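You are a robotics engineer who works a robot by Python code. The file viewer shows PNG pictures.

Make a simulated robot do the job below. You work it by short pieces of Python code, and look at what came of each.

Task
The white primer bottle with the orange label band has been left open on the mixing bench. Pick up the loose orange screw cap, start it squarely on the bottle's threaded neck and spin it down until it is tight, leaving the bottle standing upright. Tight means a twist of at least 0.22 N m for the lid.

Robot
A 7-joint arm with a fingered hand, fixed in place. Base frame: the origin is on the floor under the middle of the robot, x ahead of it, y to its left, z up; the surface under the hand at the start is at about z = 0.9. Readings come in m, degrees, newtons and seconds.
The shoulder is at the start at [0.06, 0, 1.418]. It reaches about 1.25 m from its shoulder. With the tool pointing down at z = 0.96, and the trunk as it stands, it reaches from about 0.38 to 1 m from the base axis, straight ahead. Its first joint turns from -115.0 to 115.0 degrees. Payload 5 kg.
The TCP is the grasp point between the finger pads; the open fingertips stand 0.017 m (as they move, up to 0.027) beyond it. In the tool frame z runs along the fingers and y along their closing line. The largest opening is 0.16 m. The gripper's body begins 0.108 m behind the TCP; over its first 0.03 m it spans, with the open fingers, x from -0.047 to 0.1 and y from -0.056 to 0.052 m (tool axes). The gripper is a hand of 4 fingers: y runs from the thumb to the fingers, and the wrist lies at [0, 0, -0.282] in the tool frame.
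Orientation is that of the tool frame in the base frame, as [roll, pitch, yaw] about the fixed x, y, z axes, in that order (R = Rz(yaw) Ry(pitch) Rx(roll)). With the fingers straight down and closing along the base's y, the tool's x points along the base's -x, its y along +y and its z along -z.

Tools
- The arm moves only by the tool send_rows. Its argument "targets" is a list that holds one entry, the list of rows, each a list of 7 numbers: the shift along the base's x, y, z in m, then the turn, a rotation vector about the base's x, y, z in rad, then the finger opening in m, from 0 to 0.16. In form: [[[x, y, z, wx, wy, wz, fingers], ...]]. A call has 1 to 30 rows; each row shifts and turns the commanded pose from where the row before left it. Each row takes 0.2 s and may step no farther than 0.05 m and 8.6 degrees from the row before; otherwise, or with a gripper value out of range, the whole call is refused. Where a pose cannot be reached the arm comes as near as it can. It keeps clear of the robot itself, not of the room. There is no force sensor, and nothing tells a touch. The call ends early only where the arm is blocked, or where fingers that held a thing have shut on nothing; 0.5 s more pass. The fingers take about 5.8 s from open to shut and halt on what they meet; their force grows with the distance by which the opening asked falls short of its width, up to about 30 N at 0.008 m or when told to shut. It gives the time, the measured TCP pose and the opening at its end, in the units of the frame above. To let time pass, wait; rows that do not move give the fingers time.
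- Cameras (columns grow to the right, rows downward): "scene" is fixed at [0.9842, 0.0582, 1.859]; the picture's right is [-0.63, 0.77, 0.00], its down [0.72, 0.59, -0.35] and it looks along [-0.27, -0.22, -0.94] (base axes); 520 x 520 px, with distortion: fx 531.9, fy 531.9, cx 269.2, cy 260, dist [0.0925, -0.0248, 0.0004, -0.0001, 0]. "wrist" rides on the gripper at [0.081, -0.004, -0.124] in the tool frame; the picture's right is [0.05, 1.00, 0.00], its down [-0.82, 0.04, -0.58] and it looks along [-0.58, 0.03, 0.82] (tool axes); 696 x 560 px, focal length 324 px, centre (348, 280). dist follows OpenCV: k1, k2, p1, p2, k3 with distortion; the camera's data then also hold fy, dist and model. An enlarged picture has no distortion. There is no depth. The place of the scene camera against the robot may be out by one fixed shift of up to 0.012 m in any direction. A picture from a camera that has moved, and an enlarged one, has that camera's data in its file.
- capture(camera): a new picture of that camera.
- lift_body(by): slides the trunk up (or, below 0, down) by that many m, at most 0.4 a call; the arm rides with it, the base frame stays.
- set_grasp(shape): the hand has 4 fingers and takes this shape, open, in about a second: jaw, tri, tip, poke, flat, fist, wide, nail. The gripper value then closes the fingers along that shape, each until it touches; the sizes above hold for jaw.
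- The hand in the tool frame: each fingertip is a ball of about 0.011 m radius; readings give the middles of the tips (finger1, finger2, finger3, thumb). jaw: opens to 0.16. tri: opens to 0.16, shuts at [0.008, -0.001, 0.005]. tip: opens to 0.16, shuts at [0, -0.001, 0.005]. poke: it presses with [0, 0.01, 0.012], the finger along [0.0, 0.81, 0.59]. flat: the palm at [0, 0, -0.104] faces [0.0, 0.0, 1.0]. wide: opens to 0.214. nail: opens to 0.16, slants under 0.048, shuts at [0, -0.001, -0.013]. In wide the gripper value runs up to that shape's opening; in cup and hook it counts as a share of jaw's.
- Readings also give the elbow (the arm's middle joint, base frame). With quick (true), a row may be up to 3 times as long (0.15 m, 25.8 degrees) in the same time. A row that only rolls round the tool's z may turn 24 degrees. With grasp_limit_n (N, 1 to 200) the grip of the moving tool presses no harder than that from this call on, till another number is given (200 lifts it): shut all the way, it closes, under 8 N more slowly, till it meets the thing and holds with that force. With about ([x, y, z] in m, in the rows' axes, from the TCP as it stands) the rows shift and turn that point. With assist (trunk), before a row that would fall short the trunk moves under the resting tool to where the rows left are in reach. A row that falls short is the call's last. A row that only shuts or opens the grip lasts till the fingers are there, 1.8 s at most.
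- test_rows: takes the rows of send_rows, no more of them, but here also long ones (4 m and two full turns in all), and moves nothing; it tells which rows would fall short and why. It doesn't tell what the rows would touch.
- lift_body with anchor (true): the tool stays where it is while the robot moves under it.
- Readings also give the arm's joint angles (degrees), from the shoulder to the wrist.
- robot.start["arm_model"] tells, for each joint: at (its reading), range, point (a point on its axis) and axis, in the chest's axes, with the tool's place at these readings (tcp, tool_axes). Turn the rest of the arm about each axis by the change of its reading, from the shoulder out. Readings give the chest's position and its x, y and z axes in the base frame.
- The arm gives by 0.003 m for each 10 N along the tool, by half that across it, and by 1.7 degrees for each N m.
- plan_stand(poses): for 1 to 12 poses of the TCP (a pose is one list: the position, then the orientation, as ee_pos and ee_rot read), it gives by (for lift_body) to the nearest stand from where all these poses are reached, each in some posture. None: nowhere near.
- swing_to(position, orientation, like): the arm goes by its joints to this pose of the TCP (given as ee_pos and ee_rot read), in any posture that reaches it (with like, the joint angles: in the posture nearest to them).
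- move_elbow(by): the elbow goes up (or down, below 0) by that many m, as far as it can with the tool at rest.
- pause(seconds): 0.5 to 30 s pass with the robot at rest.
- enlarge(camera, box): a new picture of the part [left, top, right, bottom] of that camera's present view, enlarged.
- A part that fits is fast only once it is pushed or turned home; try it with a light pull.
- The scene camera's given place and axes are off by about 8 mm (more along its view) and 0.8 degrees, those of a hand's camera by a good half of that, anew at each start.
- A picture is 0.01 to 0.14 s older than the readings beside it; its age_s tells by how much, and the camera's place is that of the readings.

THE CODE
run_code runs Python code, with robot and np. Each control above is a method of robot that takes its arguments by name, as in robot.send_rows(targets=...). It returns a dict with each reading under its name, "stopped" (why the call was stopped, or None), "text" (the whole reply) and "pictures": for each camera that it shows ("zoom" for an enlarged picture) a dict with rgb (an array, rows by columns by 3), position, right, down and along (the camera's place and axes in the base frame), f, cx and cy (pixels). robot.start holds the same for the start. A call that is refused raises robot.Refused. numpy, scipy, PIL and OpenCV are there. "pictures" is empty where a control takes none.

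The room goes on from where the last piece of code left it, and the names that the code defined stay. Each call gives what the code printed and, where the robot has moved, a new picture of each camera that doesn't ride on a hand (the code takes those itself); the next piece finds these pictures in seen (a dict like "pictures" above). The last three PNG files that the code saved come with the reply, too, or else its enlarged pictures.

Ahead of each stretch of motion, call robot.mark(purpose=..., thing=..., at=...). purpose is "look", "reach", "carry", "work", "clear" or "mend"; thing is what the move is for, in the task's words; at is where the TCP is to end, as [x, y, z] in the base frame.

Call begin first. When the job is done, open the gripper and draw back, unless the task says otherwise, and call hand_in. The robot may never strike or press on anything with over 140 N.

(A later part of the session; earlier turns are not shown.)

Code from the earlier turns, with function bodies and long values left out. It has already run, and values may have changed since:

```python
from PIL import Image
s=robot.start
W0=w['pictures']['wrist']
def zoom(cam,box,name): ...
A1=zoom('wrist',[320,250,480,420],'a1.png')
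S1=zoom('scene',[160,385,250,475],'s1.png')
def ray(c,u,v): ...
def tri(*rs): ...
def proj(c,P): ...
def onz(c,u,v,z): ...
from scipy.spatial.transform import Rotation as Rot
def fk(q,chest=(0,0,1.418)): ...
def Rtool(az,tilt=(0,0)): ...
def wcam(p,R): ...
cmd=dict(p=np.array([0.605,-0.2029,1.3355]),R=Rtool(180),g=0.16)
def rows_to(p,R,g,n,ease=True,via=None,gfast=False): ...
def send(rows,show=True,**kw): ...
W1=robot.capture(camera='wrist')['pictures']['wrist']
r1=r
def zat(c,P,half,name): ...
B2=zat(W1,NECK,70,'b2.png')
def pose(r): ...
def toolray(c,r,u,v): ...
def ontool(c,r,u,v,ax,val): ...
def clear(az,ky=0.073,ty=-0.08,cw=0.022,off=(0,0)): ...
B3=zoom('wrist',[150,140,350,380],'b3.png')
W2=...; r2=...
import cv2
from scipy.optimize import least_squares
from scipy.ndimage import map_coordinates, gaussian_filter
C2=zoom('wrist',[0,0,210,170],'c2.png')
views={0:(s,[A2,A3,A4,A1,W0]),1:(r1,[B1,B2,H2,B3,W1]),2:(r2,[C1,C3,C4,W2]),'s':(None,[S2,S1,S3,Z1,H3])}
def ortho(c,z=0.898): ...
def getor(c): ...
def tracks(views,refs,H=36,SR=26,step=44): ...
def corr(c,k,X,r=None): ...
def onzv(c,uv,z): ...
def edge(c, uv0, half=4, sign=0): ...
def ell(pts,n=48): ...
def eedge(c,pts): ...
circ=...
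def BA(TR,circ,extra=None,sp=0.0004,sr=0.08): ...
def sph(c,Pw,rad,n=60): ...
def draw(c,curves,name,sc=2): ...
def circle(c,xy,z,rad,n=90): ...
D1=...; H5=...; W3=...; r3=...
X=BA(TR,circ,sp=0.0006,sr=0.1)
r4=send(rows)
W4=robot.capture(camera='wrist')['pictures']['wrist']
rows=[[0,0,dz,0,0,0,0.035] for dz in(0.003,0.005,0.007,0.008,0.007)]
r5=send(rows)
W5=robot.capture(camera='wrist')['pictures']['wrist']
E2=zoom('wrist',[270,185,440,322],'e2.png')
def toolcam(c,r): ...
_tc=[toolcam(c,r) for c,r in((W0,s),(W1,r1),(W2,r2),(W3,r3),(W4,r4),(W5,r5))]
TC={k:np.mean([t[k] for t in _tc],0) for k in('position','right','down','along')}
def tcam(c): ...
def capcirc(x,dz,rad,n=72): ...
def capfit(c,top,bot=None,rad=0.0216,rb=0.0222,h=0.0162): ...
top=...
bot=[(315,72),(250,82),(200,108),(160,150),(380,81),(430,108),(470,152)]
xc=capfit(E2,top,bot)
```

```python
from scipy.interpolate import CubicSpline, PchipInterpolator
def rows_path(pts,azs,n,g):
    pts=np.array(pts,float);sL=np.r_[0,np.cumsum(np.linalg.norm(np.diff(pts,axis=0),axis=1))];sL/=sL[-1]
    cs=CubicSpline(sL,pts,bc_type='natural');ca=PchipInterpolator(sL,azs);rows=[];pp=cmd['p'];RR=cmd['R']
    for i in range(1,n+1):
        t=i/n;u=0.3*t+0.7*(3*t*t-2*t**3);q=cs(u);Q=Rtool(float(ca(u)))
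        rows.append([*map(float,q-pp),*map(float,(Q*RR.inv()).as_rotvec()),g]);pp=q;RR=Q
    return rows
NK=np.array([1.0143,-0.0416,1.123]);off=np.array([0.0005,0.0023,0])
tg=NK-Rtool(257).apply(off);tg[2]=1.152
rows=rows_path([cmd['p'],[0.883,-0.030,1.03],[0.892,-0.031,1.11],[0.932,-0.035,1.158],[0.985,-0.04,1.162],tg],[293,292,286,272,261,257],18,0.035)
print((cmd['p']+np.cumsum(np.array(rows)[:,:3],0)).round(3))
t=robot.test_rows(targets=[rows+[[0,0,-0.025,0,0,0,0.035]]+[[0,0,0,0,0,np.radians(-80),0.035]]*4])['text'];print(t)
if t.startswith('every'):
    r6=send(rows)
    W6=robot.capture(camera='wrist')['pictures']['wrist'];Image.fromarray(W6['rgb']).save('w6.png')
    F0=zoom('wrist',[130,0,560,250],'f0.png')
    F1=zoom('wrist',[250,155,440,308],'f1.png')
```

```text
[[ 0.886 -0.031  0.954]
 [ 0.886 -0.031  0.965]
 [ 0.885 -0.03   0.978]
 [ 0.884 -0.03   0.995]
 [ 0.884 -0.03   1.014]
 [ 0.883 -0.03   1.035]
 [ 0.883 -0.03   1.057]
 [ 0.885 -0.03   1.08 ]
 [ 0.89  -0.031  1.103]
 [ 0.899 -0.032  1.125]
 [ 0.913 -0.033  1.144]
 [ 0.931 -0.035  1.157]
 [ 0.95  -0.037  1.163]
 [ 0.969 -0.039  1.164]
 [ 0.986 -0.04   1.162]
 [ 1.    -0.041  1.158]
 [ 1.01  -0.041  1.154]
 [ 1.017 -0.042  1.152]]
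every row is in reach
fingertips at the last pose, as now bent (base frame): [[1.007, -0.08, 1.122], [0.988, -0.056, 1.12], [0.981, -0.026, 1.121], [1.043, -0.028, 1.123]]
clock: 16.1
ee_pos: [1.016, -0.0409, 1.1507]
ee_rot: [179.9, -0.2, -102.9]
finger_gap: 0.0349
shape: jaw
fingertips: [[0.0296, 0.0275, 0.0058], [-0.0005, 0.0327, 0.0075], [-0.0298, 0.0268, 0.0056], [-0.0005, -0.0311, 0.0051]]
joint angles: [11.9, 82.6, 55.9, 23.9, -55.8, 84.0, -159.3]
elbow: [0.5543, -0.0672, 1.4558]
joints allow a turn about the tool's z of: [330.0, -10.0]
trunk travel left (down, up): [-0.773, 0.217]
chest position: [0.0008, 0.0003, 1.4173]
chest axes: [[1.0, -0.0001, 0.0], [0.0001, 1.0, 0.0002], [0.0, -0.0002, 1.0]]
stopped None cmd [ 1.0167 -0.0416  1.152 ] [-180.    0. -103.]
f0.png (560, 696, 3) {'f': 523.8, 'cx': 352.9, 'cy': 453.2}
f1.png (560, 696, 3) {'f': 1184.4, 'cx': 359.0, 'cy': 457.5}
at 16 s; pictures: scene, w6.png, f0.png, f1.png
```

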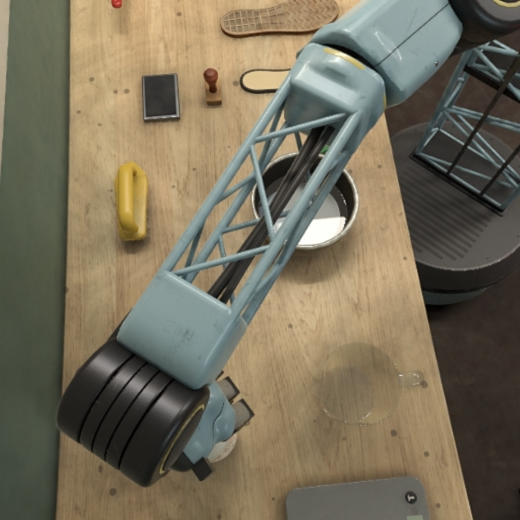

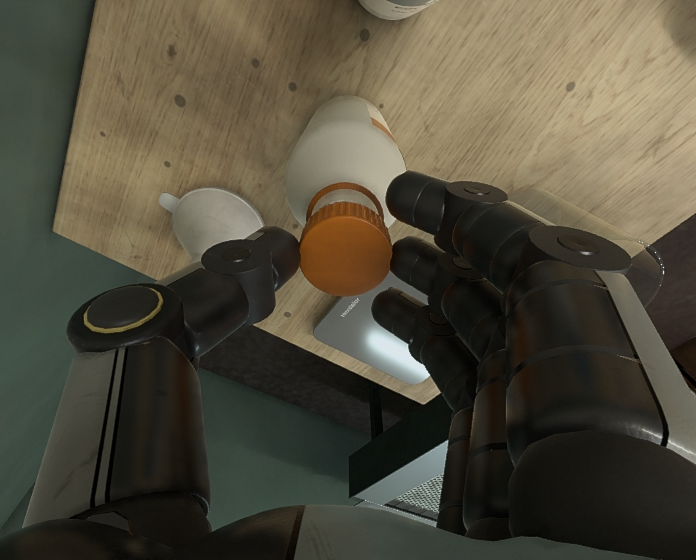

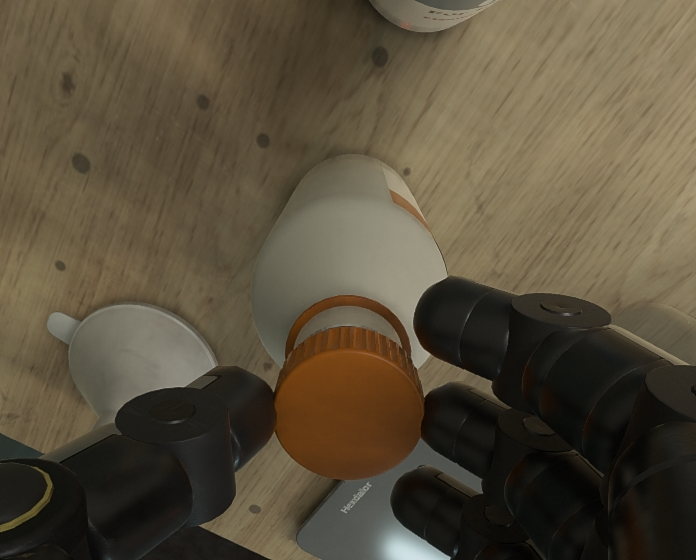

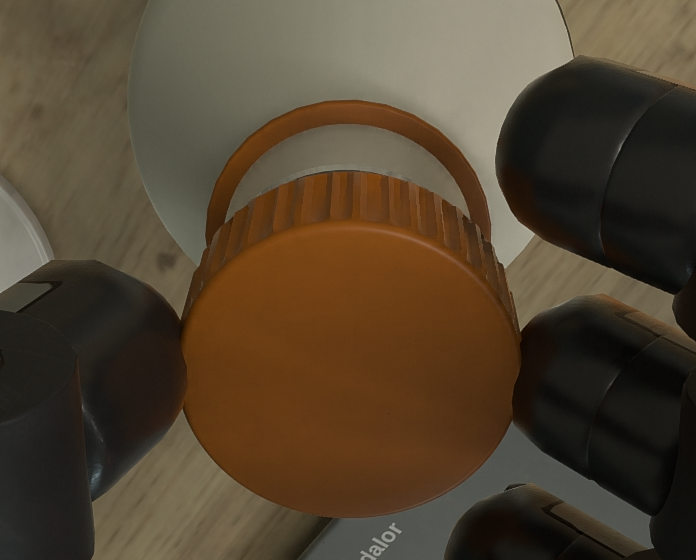

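```python
views[6]=(r6,[F0,W6])
TR=tracks(views,[2,1,0,6]);print(len(TR),sum(any(o[0]==6 for o in t) for t in TR))
X=BA(TR,circ,sp=0.0006,sr=0.1)
def fitc(obs,x0,fix=None):
    def f(x):
        r=np.concatenate([np.linalg.norm(onzv(c,np.array(uv,float),x[2])[:,:2]-x[:2],axis=1)-x[3] for c,uv in obs])*1000
        return np.r_[r,[(x[i]-v)*1e5 for i,v in (fix or {}).items()]]
    o=least_squares(f,x0,x_scale=0.001);return o.x.round(4),np.std(o.fun).round(2)
ro={'c2':(corr(C2,2,X),[(10,48),(75,60),(175,114),(258,196),(314,287),(337,372),(320,460),(270,497)]),
    'b2':(corr(B2,1,X),[(270,215),(290,180),(345,162),(400,176),(435,205),(446,238)]),
    's1':(corr(S1,'s',X),[(205,149),(270,178),(301,250),(272,322),(205,350),(140,326)])}
ri={'c2':(corr(C2,2,X),[(5,84),(100,108),(200,180),(270,268),(300,370),(285,435),(250,471)]),'b2':(corr(B2,1,X),[(285,208),(310,184),(350,177),(400,192),(428,220),(432,245)])}
f1o=[(206,232),(220,175),(258,129),(310,105),(355,100),(403,110),(450,142),(480,186),(491,235)]
f1i=[(226,215),(245,174),(290,135),(347,123),(400,135),(445,172),(467,208)]
print('outer',fitc(list(ro.values())+[(corr(F1,6,X),f1o)],[1.014,-0.041,1.108,0.023]))
print('inner',fitc(list(ri.values())+[(corr(F1,6,X),f1i)],[1.014,-0.041,1.108,0.02]))
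RO=fitc(list(ro.values()),[1.014,-0.041,1.108,0.023])[0];RI=fitc(list(ri.values()),[1.014,-0.041,1.108,0.02])[0];print(RO,RI)
print('in tool',fitc([(tcam(F1),f1o)],[0,0,0.04,0.023],{3:RO[3]}),fitc([(tcam(F1),f1i)],[0,0,0.04,0.02],{3:RI[3]}))
top6=eedge(F1,[(350,220),(275,235),(222,270),(186,325),(190,422),(225,473),(285,507),(350,517),(417,505),(470,472),(507,425),(519,335),(482,270),(427,236)])
xc=capfit(F1,top6);print(fitc([(tcam(F1),top6)],[0,0,0.002,0.0216],{3:0.0216}))
print('cap in base',fitc([(corr(F1,6,X),top6)],[1.01,-0.04,1.15,0.0216],{3:0.0216}), 'tcp',pose(r6)[0]+X[6][:3])
```

```text
344 89
table median 9.353328829486696e-05
neck 0 -0.00024 0.0005
neck 1 5e-05 0.00011
neck s 0.00038 0.00062
neck 2 -5e-05 0.00012
cap 0 4e-05 9e-05
cap 1 -1e-05 0.00012
cap 2 -8e-05 0.00011
cap s 6e-05 0.00014
cap 3 2e-05 0.00018
m [-0.0021  0.0048 -0.0014  0.0079 -0.0007  0.0016] +- [0.0007 0.0007 0.0029 0.0009 0.0009 0.0029]
s [-0.001   0.0014 -0.015  -0.0024 -0.0007 -0.008 ] +- [0.0016 0.0012 0.0031 0.001  0.0016 0.0028]
0 [-0.     -0.0001  0.0001 -0.0036 -0.0009 -0.0005] +- [0.0005 0.0005 0.0004 0.001  0.0009 0.0008]
1 [-0.0001  0.0001 -0.0003 -0.002   0.0012 -0.0011] +- [0.0004 0.0004 0.0003 0.0009 0.0009 0.0008]
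2 [ 0.0003  0.0001 -0.0005 -0.0015  0.002   0.0013] +- [0.0004 0.0004 0.0003 0.001  0.001  0.0008]
3 [-0.0005 -0.0006  0.0005  0.0005  0.0014  0.0007] +- [0.0004 0.0004 0.0005 0.0011 0.0013 0.0009]
6 [ 0.0002  0.0004  0.0002  0.0008  0.     -0.0007] +- [0.0004 0.0005 0.0003 0.0012 0.001  0.0008]
z 0.8997 +- 0.003
neck [ 1.0143 -0.0417  1.1231  0.0191] +- [0.0007 0.0009 0.0029 0.0001]
cap [ 0.8874 -0.031   0.9159  0.0216] +- [0.0005 0.0006 0.003  0.0001]
outer (array([ 1.0143, -0.042 ,  1.1059,  0.022 ]), np.float64(0.33))
inner (array([ 1.0141, -0.0422,  1.1081,  0.0191]), np.float64(0.22))
[ 1.0145 -0.0419  1.1056  0.022 ] [ 1.0138 -0.0421  1.1081  0.0189]
in tool (array([0.0007, 0.0013, 0.0444, 0.022 ]), np.float64(0.09)) (array([0.001 , 0.0012, 0.0426, 0.0189]), np.float64(0.13))
cap top in tool [0.001  0.0021 0.0024] tilt [ 0.7 -1.2] rms mm 0.05
(array([0.0015, 0.0021, 0.0016, 0.0216]), np.float64(0.12))
cap in base (array([ 1.0132, -0.0426,  1.1484,  0.0216]), np.float64(0.1)) tcp [ 1.01623363 -0.04053636  1.1509203 ]
at 16 s; pictures: none, as the robot has not moved
```

```python
robot.mark(purpose='carry',thing='orange screw cap',at=[1.0177,-0.0414,1.131])
rows=[[0.0006,0.0001,-0.004,0,0,0,0.035],[0.0004,0.0001,-0.004,0,0,0,0.035]]+[[0,0,-dz,0,0,0,0.035] for dz in(0.003,0.003,0.002)]
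r7=send(rows)
G1=zoom('wrist',[250,155,440,308],'g1.png')
def zn(c,uv,half,kind):
    # edge of orange along the normal
    f=gaussian_filter(c['rgb'].astype(float),(0.7,0.7,0));o=(f[...,0]-f[...,2])/(f[...,0]+f[...,2]+10)+(f[...,0]-f[...,1])/(f[...,0]+f[...,1]+10)
    return edge({'rgb':np.dstack([o]*3)},uv,half)
def arc(x,dz,rad,a0,a1,n=20):
    t=np.radians(np.linspace(a0,a1,n));return np.array(x[:3])+Rot.from_rotvec([x[3],x[4],0]).apply(np.c_[rad*np.cos(t),rad*np.sin(t),np.full(n,dz)])
def autocap(c,x):
    for half in(8,4,2):
        uv=np.vstack([edge(c,proj(tcam(c),arc(x,0,0.0216,a,b)),h) for a,b,h in((-70,70,min(half,4)),(110,180,half),(180,250,half))])
        import io,contextlib
        with contextlib.redirect_stdout(io.StringIO()) as so: x=capfit(c,uv)
    print(so.getvalue().strip());return x
xc7=autocap(G1,xc)
```

```text
clock: 17.6
ee_pos: [1.0174, -0.0429, 1.1346]
ee_rot: [180.0, -0.2, -102.9]
finger_gap: 0.0342
shape: jaw
fingertips: [[0.0305, 0.0266, 0.0065], [-0.0005, 0.0327, 0.0075], [-0.0306, 0.0264, 0.0057], [-0.0005, -0.0311, 0.0051]]
joint angles: [11.5, 83.7, 55.4, 23.0, -55.7, 83.2, -159.7]
elbow: [0.5564, -0.065, 1.4478]
joints allow a turn about the tool's z of: [330.0, -10.0]
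trunk travel left (down, up): [-0.773, 0.217]
chest position: [0.0009, 0.0004, 1.4173]
chest axes: [[1.0, 0.0, -0.0001], [0.0, 1.0, 0.0], [0.0001, 0.0, 1.0]]
stopped None cmd [ 1.0177 -0.0414  1.136 ] [-180.    0. -103.]
g1.png (560, 696, 3) {'f': 1184.4, 'cx': 359.0, 'cy': 457.5}
cap top in tool [0.0011 0.0021 0.0017] tilt [-1.  -0.1] rms mm 0.06
at 18 s; pictures: scene, g1.png
```

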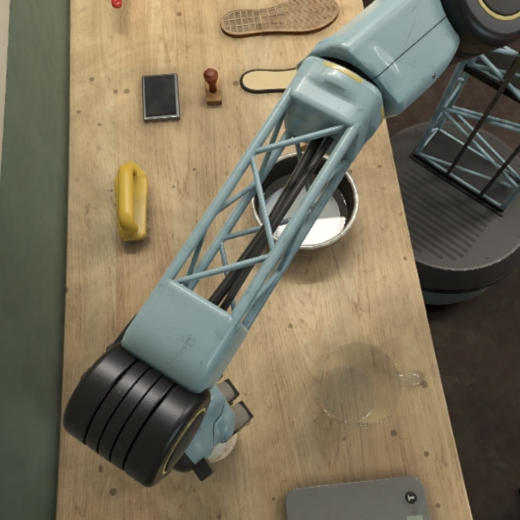

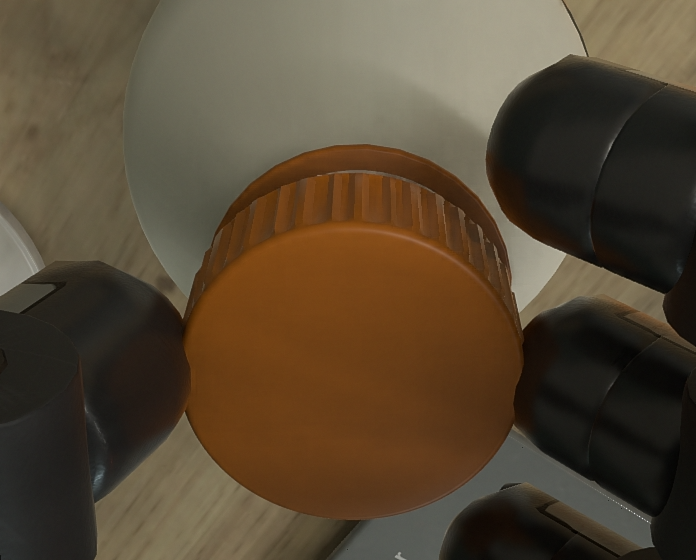

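```python
def autoring(c,x0,rng=55):
    x=np.array(x0,float)
    for half in(10,4):
        uv=zn(c,proj(tcam(c),arc([*x[:3],0,0],0,0.022,-rng,rng,40)),half,0)
        x,e=fitc([(tcam(c),uv)],[*x[:3],0.022],{3:0.022})
    x2,e2=fitc([(tcam(c),uv)],[*x[:3],0.022],{3:0.022,0:0.001})
    print('ring in tool',x,e,'| x fixed',x2,e2);return x
autoring(F1,[0.0007,0.0013,0.0444]);xr=autoring(G1,[0.0007,0.0025,0.0284])
rows=[[-0.0002,0,-0.002,0,0,0,0.035],[0,0,-0.002,0,0,0,0.035],[0,0,-0.002,0,0,0,0.035]]
r8=send(rows)
G2=zoom('wrist',[250,155,440,308],'g2.png')
G2w=zoom('wrist',[130,0,560,250],'g2w.png')
xc8=autocap(G2,xc7);xr=autoring(G2,[0.0007,0.0023,0.0235],40)
```

```text
ring in tool [0.0005 0.0013 0.0452 0.022 ] 0.02 | x fixed [0.001  0.0013 0.0437 0.022 ] 0.04
ring in tool [-0.0001  0.003   0.0293  0.022 ] 0.03 | x fixed [0.001  0.0029 0.0261 0.022 ] 0.07
clock: 18.6
ee_pos: [1.0169, -0.042, 1.1305]
ee_rot: [179.9, -0.2, -103.0]
finger_gap: 0.0361
shape: jaw
fingertips: [[0.0305, 0.0266, 0.0065], [-0.0005, 0.0327, 0.0075], [-0.0306, 0.0264, 0.0057], [0.0005, -0.0299, 0.0041]]
joint angles: [11.1, 84.3, 55.3, 22.0, -55.6, 83.3, -160.1]
elbow: [0.5567, -0.0599, 1.443]
joints allow a turn about the tool's z of: [330.0, -10.0]
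trunk travel left (down, up): [-0.773, 0.217]
chest position: [0.0005, 0.0007, 1.4173]
chest axes: [[1.0, 0.0, 0.0001], [0.0, 1.0, -0.0001], [-0.0001, 0.0001, 1.0]]
stopped None cmd [ 1.0175 -0.0414  1.13  ] [-180.    0. -103.]
g2.png (560, 696, 3) {'f': 1184.4, 'cx': 359.0, 'cy': 457.5}
g2w.png (560, 696, 3) {'f': 523.8, 'cx': 352.9, 'cy': 453.2}
cap top in tool [ 0.0014  0.0027 -0.0004] tilt [-2.5 -0.3] rms mm 0.07
ring in tool [-0.0001  0.0032  0.0255  0.022 ] 0.03 | x fixed [0.001  0.0032 0.0226 0.022 ] 0.05
at 19 s; pictures: scene, g2.png, g2w.png
```

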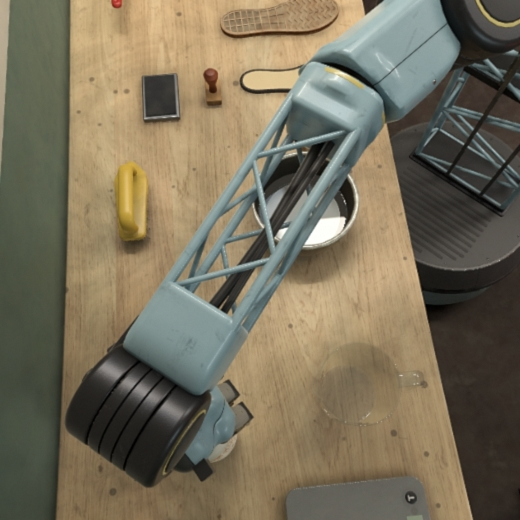

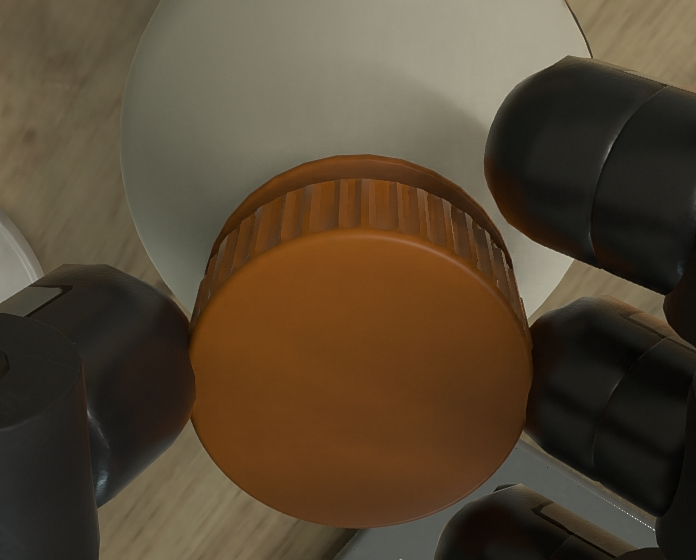

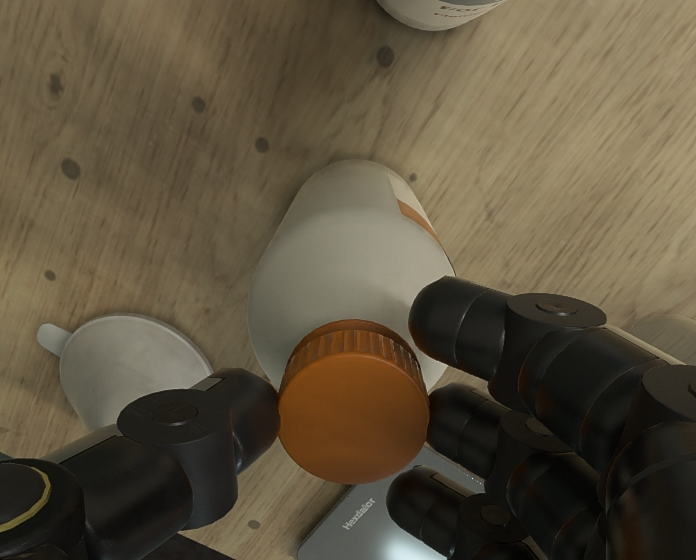

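```python
AX=np.array([1.0145,-0.0414,0])
def turn_rows(degs,dz,g,ax=None):
    ax=AX if ax is None else ax
    rows=[];pp=cmd['p'].copy();tot=sum(degs)
    for a in degs:
        Q=Rot.from_rotvec([0,0,-np.radians(a)]);q=ax+Q.apply(pp-ax);q[2]+=dz*a/tot
        rows.append([*map(float,q-pp),0,0,float(-np.radians(a)),g]);pp=q
    return rows
robot.mark(purpose='work',thing='orange screw cap',at=[1.0145,-0.0414,1.127])
r9=send(turn_rows([4,7]+[8.5]*14,-0.001,0.035))
G3=zoom('wrist',[250,155,440,308],'g3.png')
G3w=zoom('wrist',[130,0,560,250],'g3w.png')
xc9=autocap(G3,xc8);xr=autoring(G3,[0.0,0.003,0.0245],40)
```

```text
clock: 22.4
ee_pos: [1.0123, -0.0439, 1.1288]
ee_rot: [179.9, -0.1, 126.8]
finger_gap: 0.0361
shape: jaw
fingertips: [[0.0299, 0.027, 0.0059], [0.0003, 0.0305, 0.0076], [-0.0306, 0.0264, 0.0057], [0.0003, -0.0309, 0.0041]]
joint angles: [12.3, 81.3, 46.9, 27.7, -47.1, 79.6, -28.9]
elbow: [0.5543, -0.074, 1.4623]
joints allow a turn about the tool's z of: [200.0, -140.0]
trunk travel left (down, up): [-0.773, 0.217]
chest position: [-0.0001, -0.0016, 1.4191]
chest axes: [[1.0, 0.0, 0.0001], [0.0, 1.0, 0.0003], [-0.0001, -0.0003, 1.0]]
stopped None cmd [ 1.0126 -0.0436  1.129 ] [180.  -0. 127.]
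g3.png (560, 696, 3) {'f': 1184.4, 'cx': 359.0, 'cy': 457.5}
g3w.png (560, 696, 3) {'f': 523.8, 'cx': 352.9, 'cy': 453.2}
cap top in tool [ 0.0012  0.0022 -0.001 ] tilt [ 0.1 -0.8] rms mm 0.05
ring in tool [-0.0005  0.0022  0.0237  0.022 ] 0.04 | x fixed [0.001  0.0021 0.0198 0.022 ] 0.06
at 22 s; pictures: scene, g3.png, g3w.png
```

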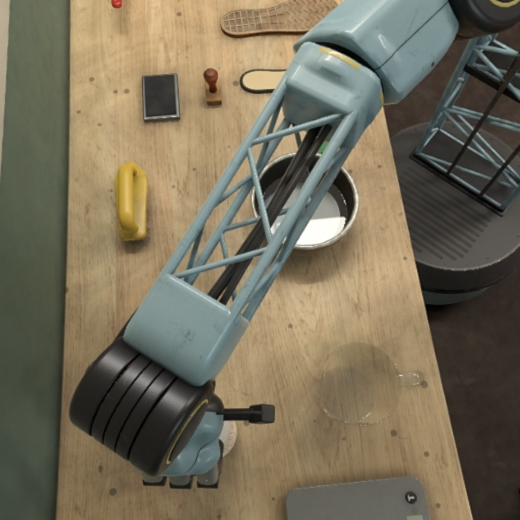

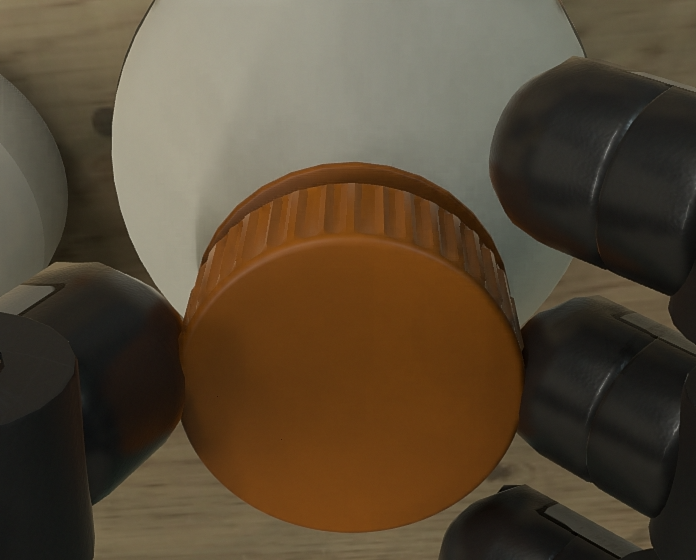

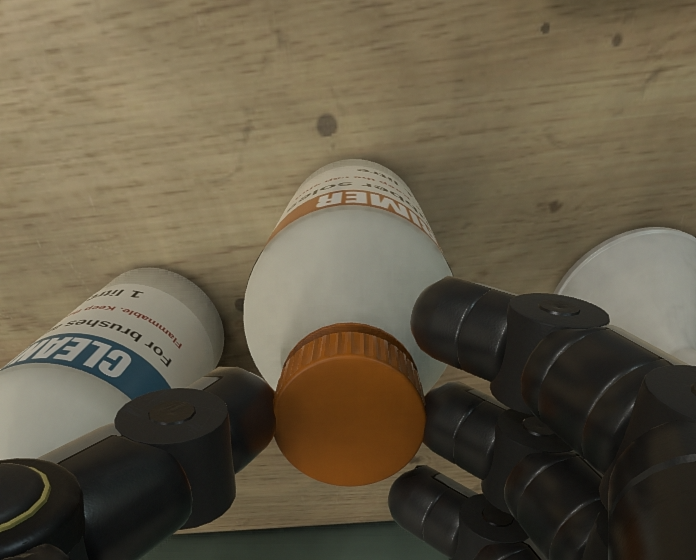

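```python
def unwrap(c,xy=(1.0143,-0.0418),rad=0.0427,z0=1.06,z1=0.90,ppd=4,nz=130):
    a=np.radians(np.arange(0,360,1/ppd));z=np.linspace(z0,z1,nz);A,Z=np.meshgrid(a,z)
    P=np.c_[xy[0]+rad*np.cos(A).ravel(),xy[1]+rad*np.sin(A).ravel(),Z.ravel()]
    uv=proj(c,P).reshape(nz,-1,2).astype(np.float32)
    im=cv2.remap(c['rgb'],uv[...,0],uv[...,1],cv2.INTER_LINEAR)
    vis=((c['position'][:2]-P[:,:2])*np.c_[np.cos(A).ravel(),np.sin(A).ravel()]).sum(1).reshape(nz,-1)>0
    im[~vis]=0
    for d in range(0,360,10): im[-(10 if d%30==0 else 4):,d*ppd]=(0,255,0)
    for d in range(0,360,30): cv2.putText(im,str(d),(d*ppd+2,nz-6),0,0.35,(0,255,0))
    return im
G3l=zoom('wrist',[265,85,435,222],'g3l.png')
REF=[unwrap(corr(A1,0,X)),unwrap(corr(B3,1,X)),unwrap(corr(S1,'s',X))]
Image.fromarray(np.vstack(REF+[unwrap(corr(G2w,None,X,r8)),unwrap(corr(G3l,None,X,r9))])).save('u.png')
```

```text
g3l.png (560, 696, 3) {'f': 1322.8, 'cx': 339.8, 'cy': 797.1}
at 22 s; pictures: g3l.png, u.png
```

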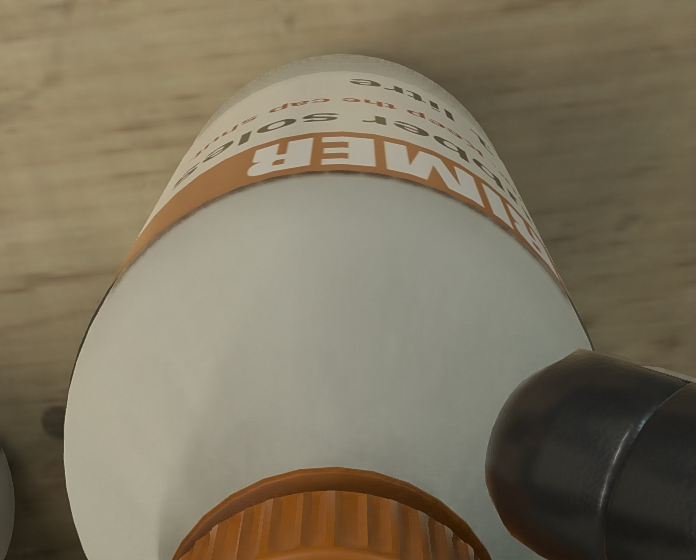

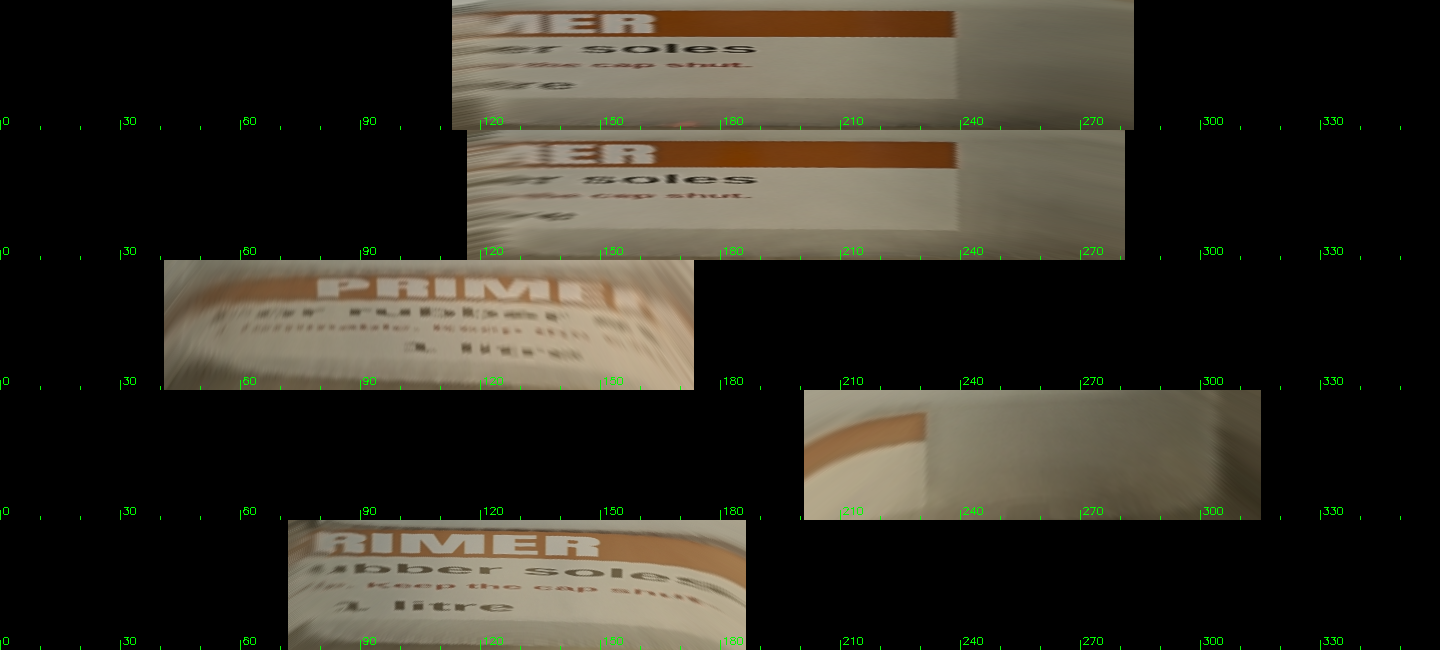

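```python
Image.fromarray(np.vstack([REF[1],unwrap(corr(W2,2,X)),unwrap(corr(W3,3,X)),unwrap(corr(W4,None,X,r4)),unwrap(corr(W5,None,X,r5)),unwrap(corr(H5,'s',X)),unwrap(corr(F0,6,X)),unwrap(corr(G2w,None,X,r8))])).save('u.png')
c=corr(G3w,None,X,r9);draw(c,[circle(c,(1.0143,-0.0418),z,rad) for z,rad in((0.905,0.0425),(1.055,0.0425),(1.1057,0.022))],'o1.png')
c=corr(G2w,None,X,r8);draw(c,[circle(c,(1.0143,-0.0418),z,rad) for z,rad in((0.905,0.0425),(1.055,0.0425),(1.1057,0.022))],'o2.png')
```

```text
at 22 s; pictures: u.png, o1.png, o2.png
```

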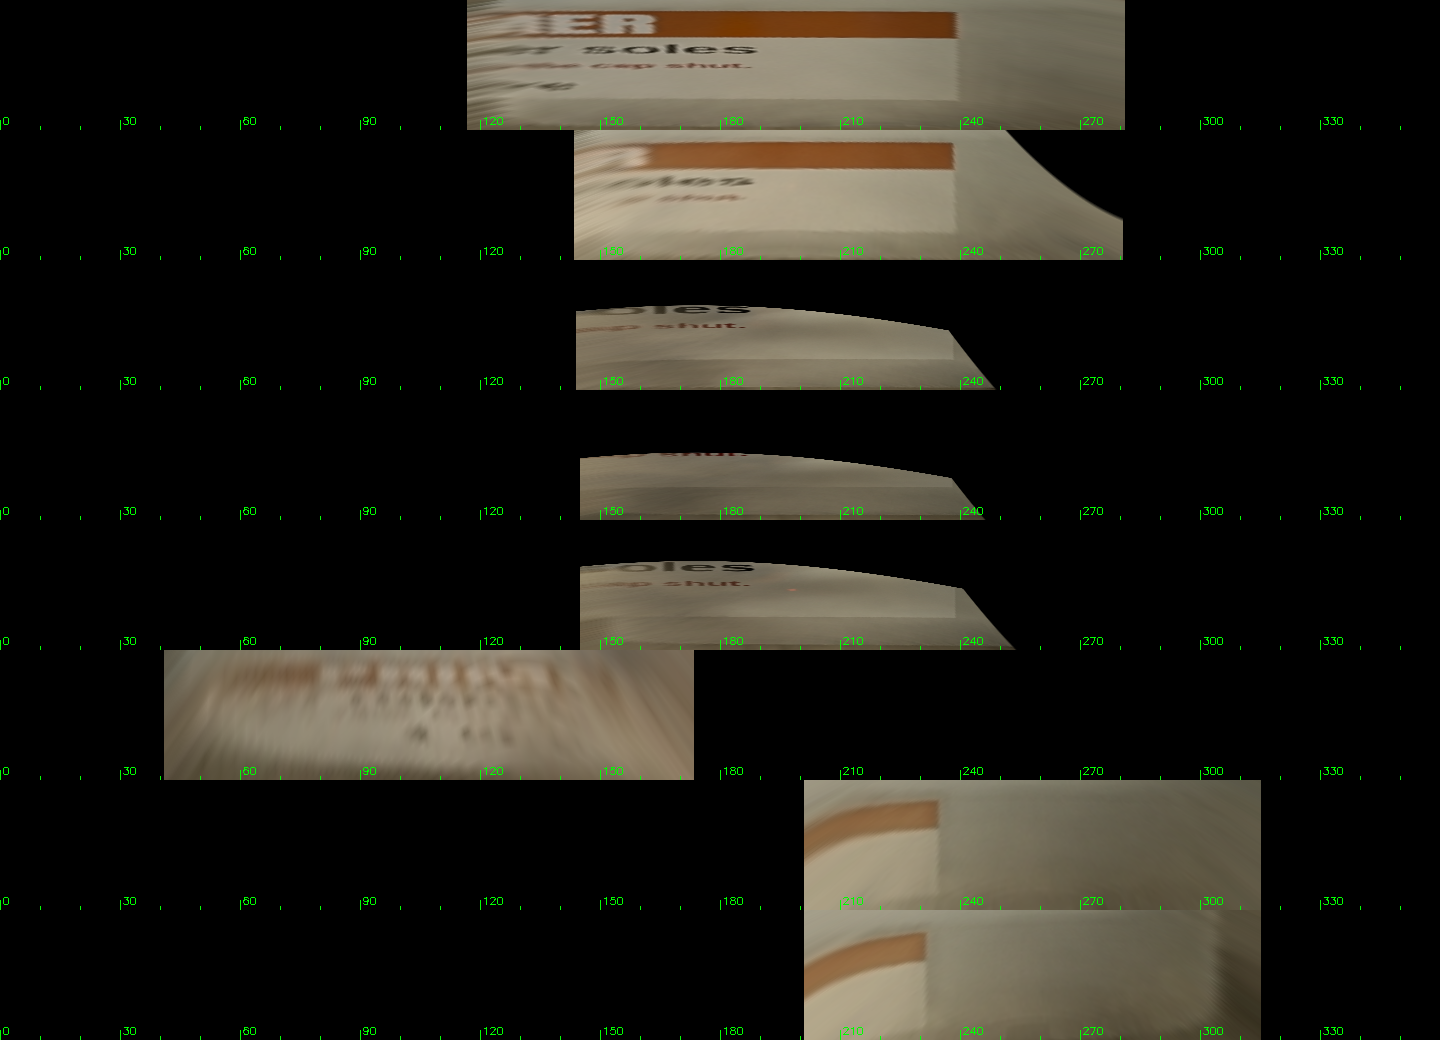

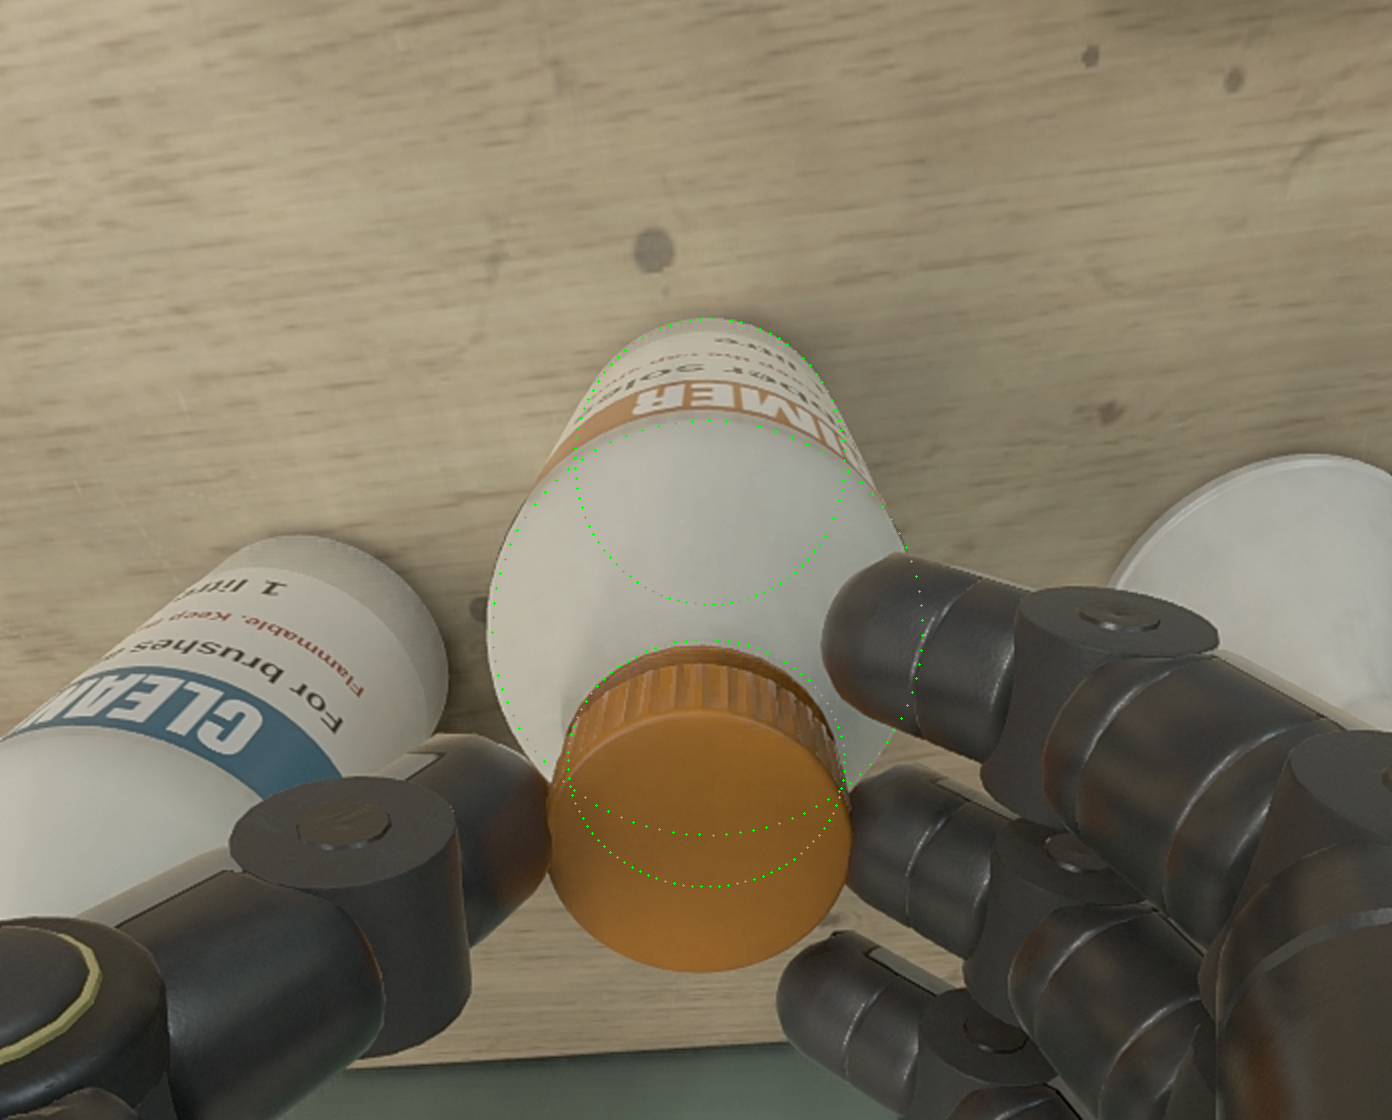

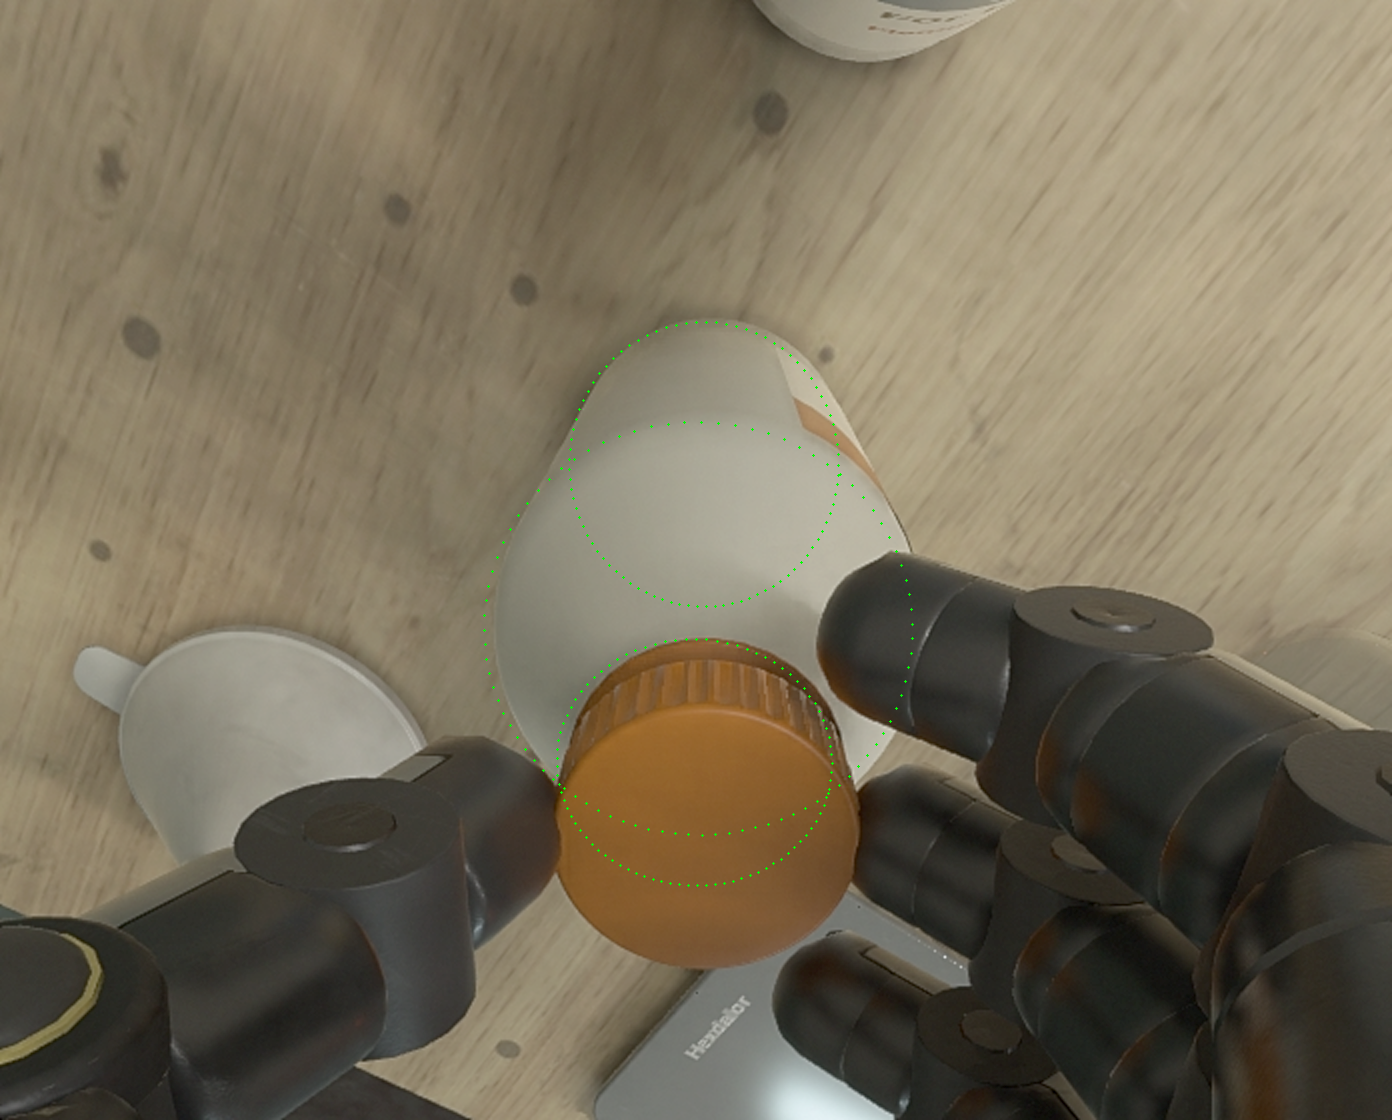

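```python
def check(tag,r,xc0):
    a=zoom('wrist',[250,155,440,308],tag+'a.png');w=zoom('wrist',[130,0,560,250],tag+'w.png');l=robot.enlarge(camera='wrist',box=[265,85,435,222])['pictures']['zoom']
    sc=robot.enlarge(camera='scene',box=[160,385,250,475])['pictures']['zoom']
    x=autocap(a,xc0);xr=autoring(a,[0.0,x[1],x[2]+0.023],40)
    Image.fromarray(np.vstack([REF[0],REF[2],unwrap(corr(l,None,X,r)),unwrap(corr(sc,'s',X))])).save('u.png')
    return dict(a=a,w=w,l=l,sc=sc,x=x,xr=xr,r=r)
r10=send(turn_rows([4,7]+[8.5]*11,-0.0025,0.035))
K10=check('k10',r10,xc9)
```

```text
clock: 25.4
ee_pos: [1.0134, -0.0371, 1.1276]
ee_rot: [179.8, -0.1, 22.3]
finger_gap: 0.0363
shape: jaw
fingertips: [[0.0299, 0.027, 0.0059], [0.0004, 0.0308, 0.0059], [-0.0306, 0.0264, 0.0057], [0.0003, -0.0309, 0.0041]]
joint angles: [10.2, 79.9, 37.6, 27.1, -37.8, 78.3, 74.0]
elbow: [0.558, -0.0619, 1.4646]
joints allow a turn about the tool's z of: [100.0, -250.0]
trunk travel left (down, up): [-0.773, 0.217]
chest position: [0.0, 0.0009, 1.4123]
chest axes: [[1.0, 0.0003, 0.0001], [-0.0003, 1.0, -0.0002], [-0.0001, 0.0002, 1.0]]
stopped None cmd [ 1.0128 -0.039   1.1265] [180.    0.   22.5]
k10a.png (560, 696, 3) {'f': 1184.4, 'cx': 359.0, 'cy': 457.5}
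k10w.png (560, 696, 3) {'f': 523.8, 'cx': 352.9, 'cy': 453.2}
cap top in tool [ 0.0013  0.0022 -0.0028] tilt [ 2.4 -1. ] rms mm 0.08
ring in tool [-0.0009  0.0017  0.0214  0.022 ] 0.03 | x fixed [0.001  0.0016 0.0166 0.022 ] 0.06
at 25 s; pictures: scene, k10a.png, k10w.png, u.png
```

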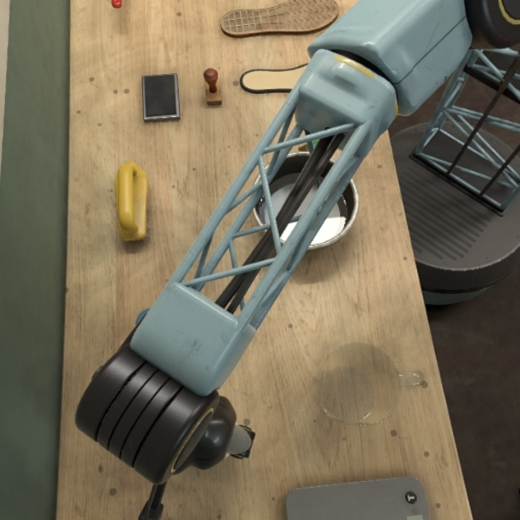

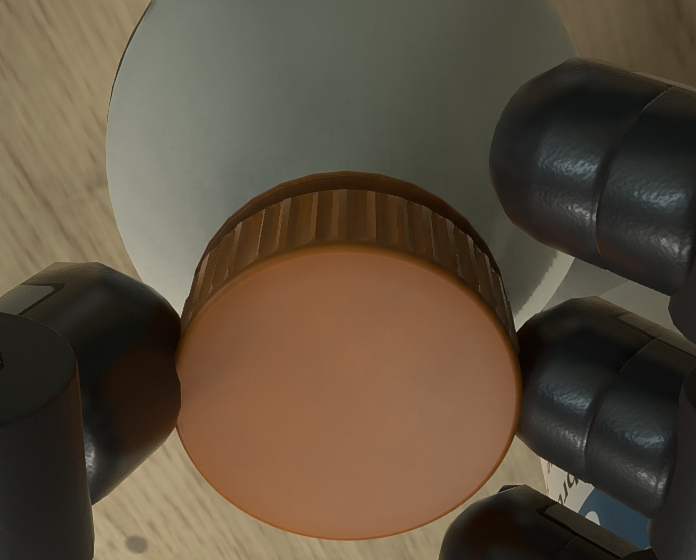

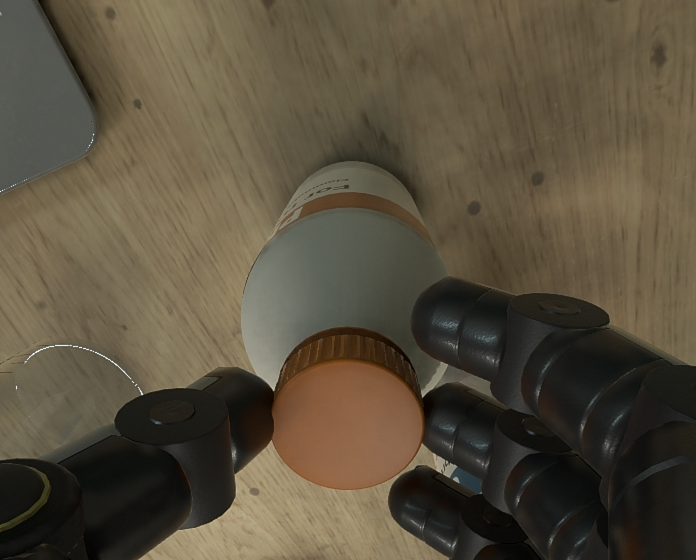

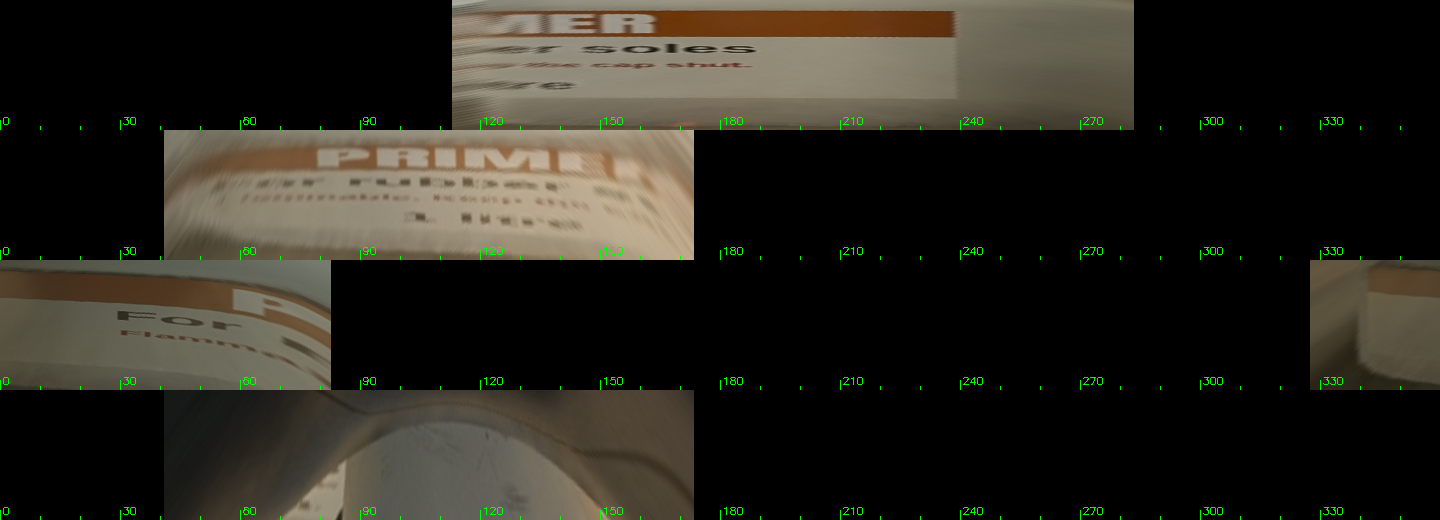

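```python
dy=cmd['R'].apply([0,-0.002,0])
rows=[[*map(float,dy[:2]),-0.0005,0,0,0,0.026],[*map(float,dy[:2]),-0.0005,0,0,0,0.026]]
r11=send(rows)
K11=check('k11',r11,K10['x']+[0,0.004,0,0,0])
```

```text
clock: 26.2
ee_pos: [1.0108, -0.0344, 1.1255]
ee_rot: [179.6, -0.1, 22.4]
finger_gap: 0.031
shape: jaw
fingertips: [[0.0304, 0.0139, 0.0014], [-0.0001, 0.0345, 0.0062], [-0.0297, 0.0146, 0.0025], [-0.001, -0.025, 0.0032]]
joint angles: [10.4, 79.2, 37.3, 29.1, -38.0, 77.3, 74.8]
elbow: [0.5527, -0.0655, 1.4743]
joints allow a turn about the tool's z of: [100.0, -250.0]
trunk travel left (down, up): [-0.768, 0.222]
chest position: [0.0001, 0.0007, 1.4123]
chest axes: [[1.0, -0.0001, 0.0], [0.0001, 1.0, -0.0001], [0.0, 0.0001, 1.0]]
stopped None cmd [ 1.0113 -0.0353  1.1255] [180.    0.   22.5]
k11a.png (560, 696, 3) {'f': 1184.4, 'cx': 359.0, 'cy': 457.5}
k11w.png (560, 696, 3) {'f': 523.8, 'cx': 352.9, 'cy': 453.2}
cap top in tool [ 0.0007  0.0067 -0.0027] tilt [ 0.  -1.1] rms mm 0.07
ring in tool [ 0.0109  0.0065 -0.0083  0.022 ] 0.19 | x fixed [0.001  0.0078 0.0174 0.022 ] 0.5
at 26 s; pictures: scene, k11a.png, k11w.png, u.png
```

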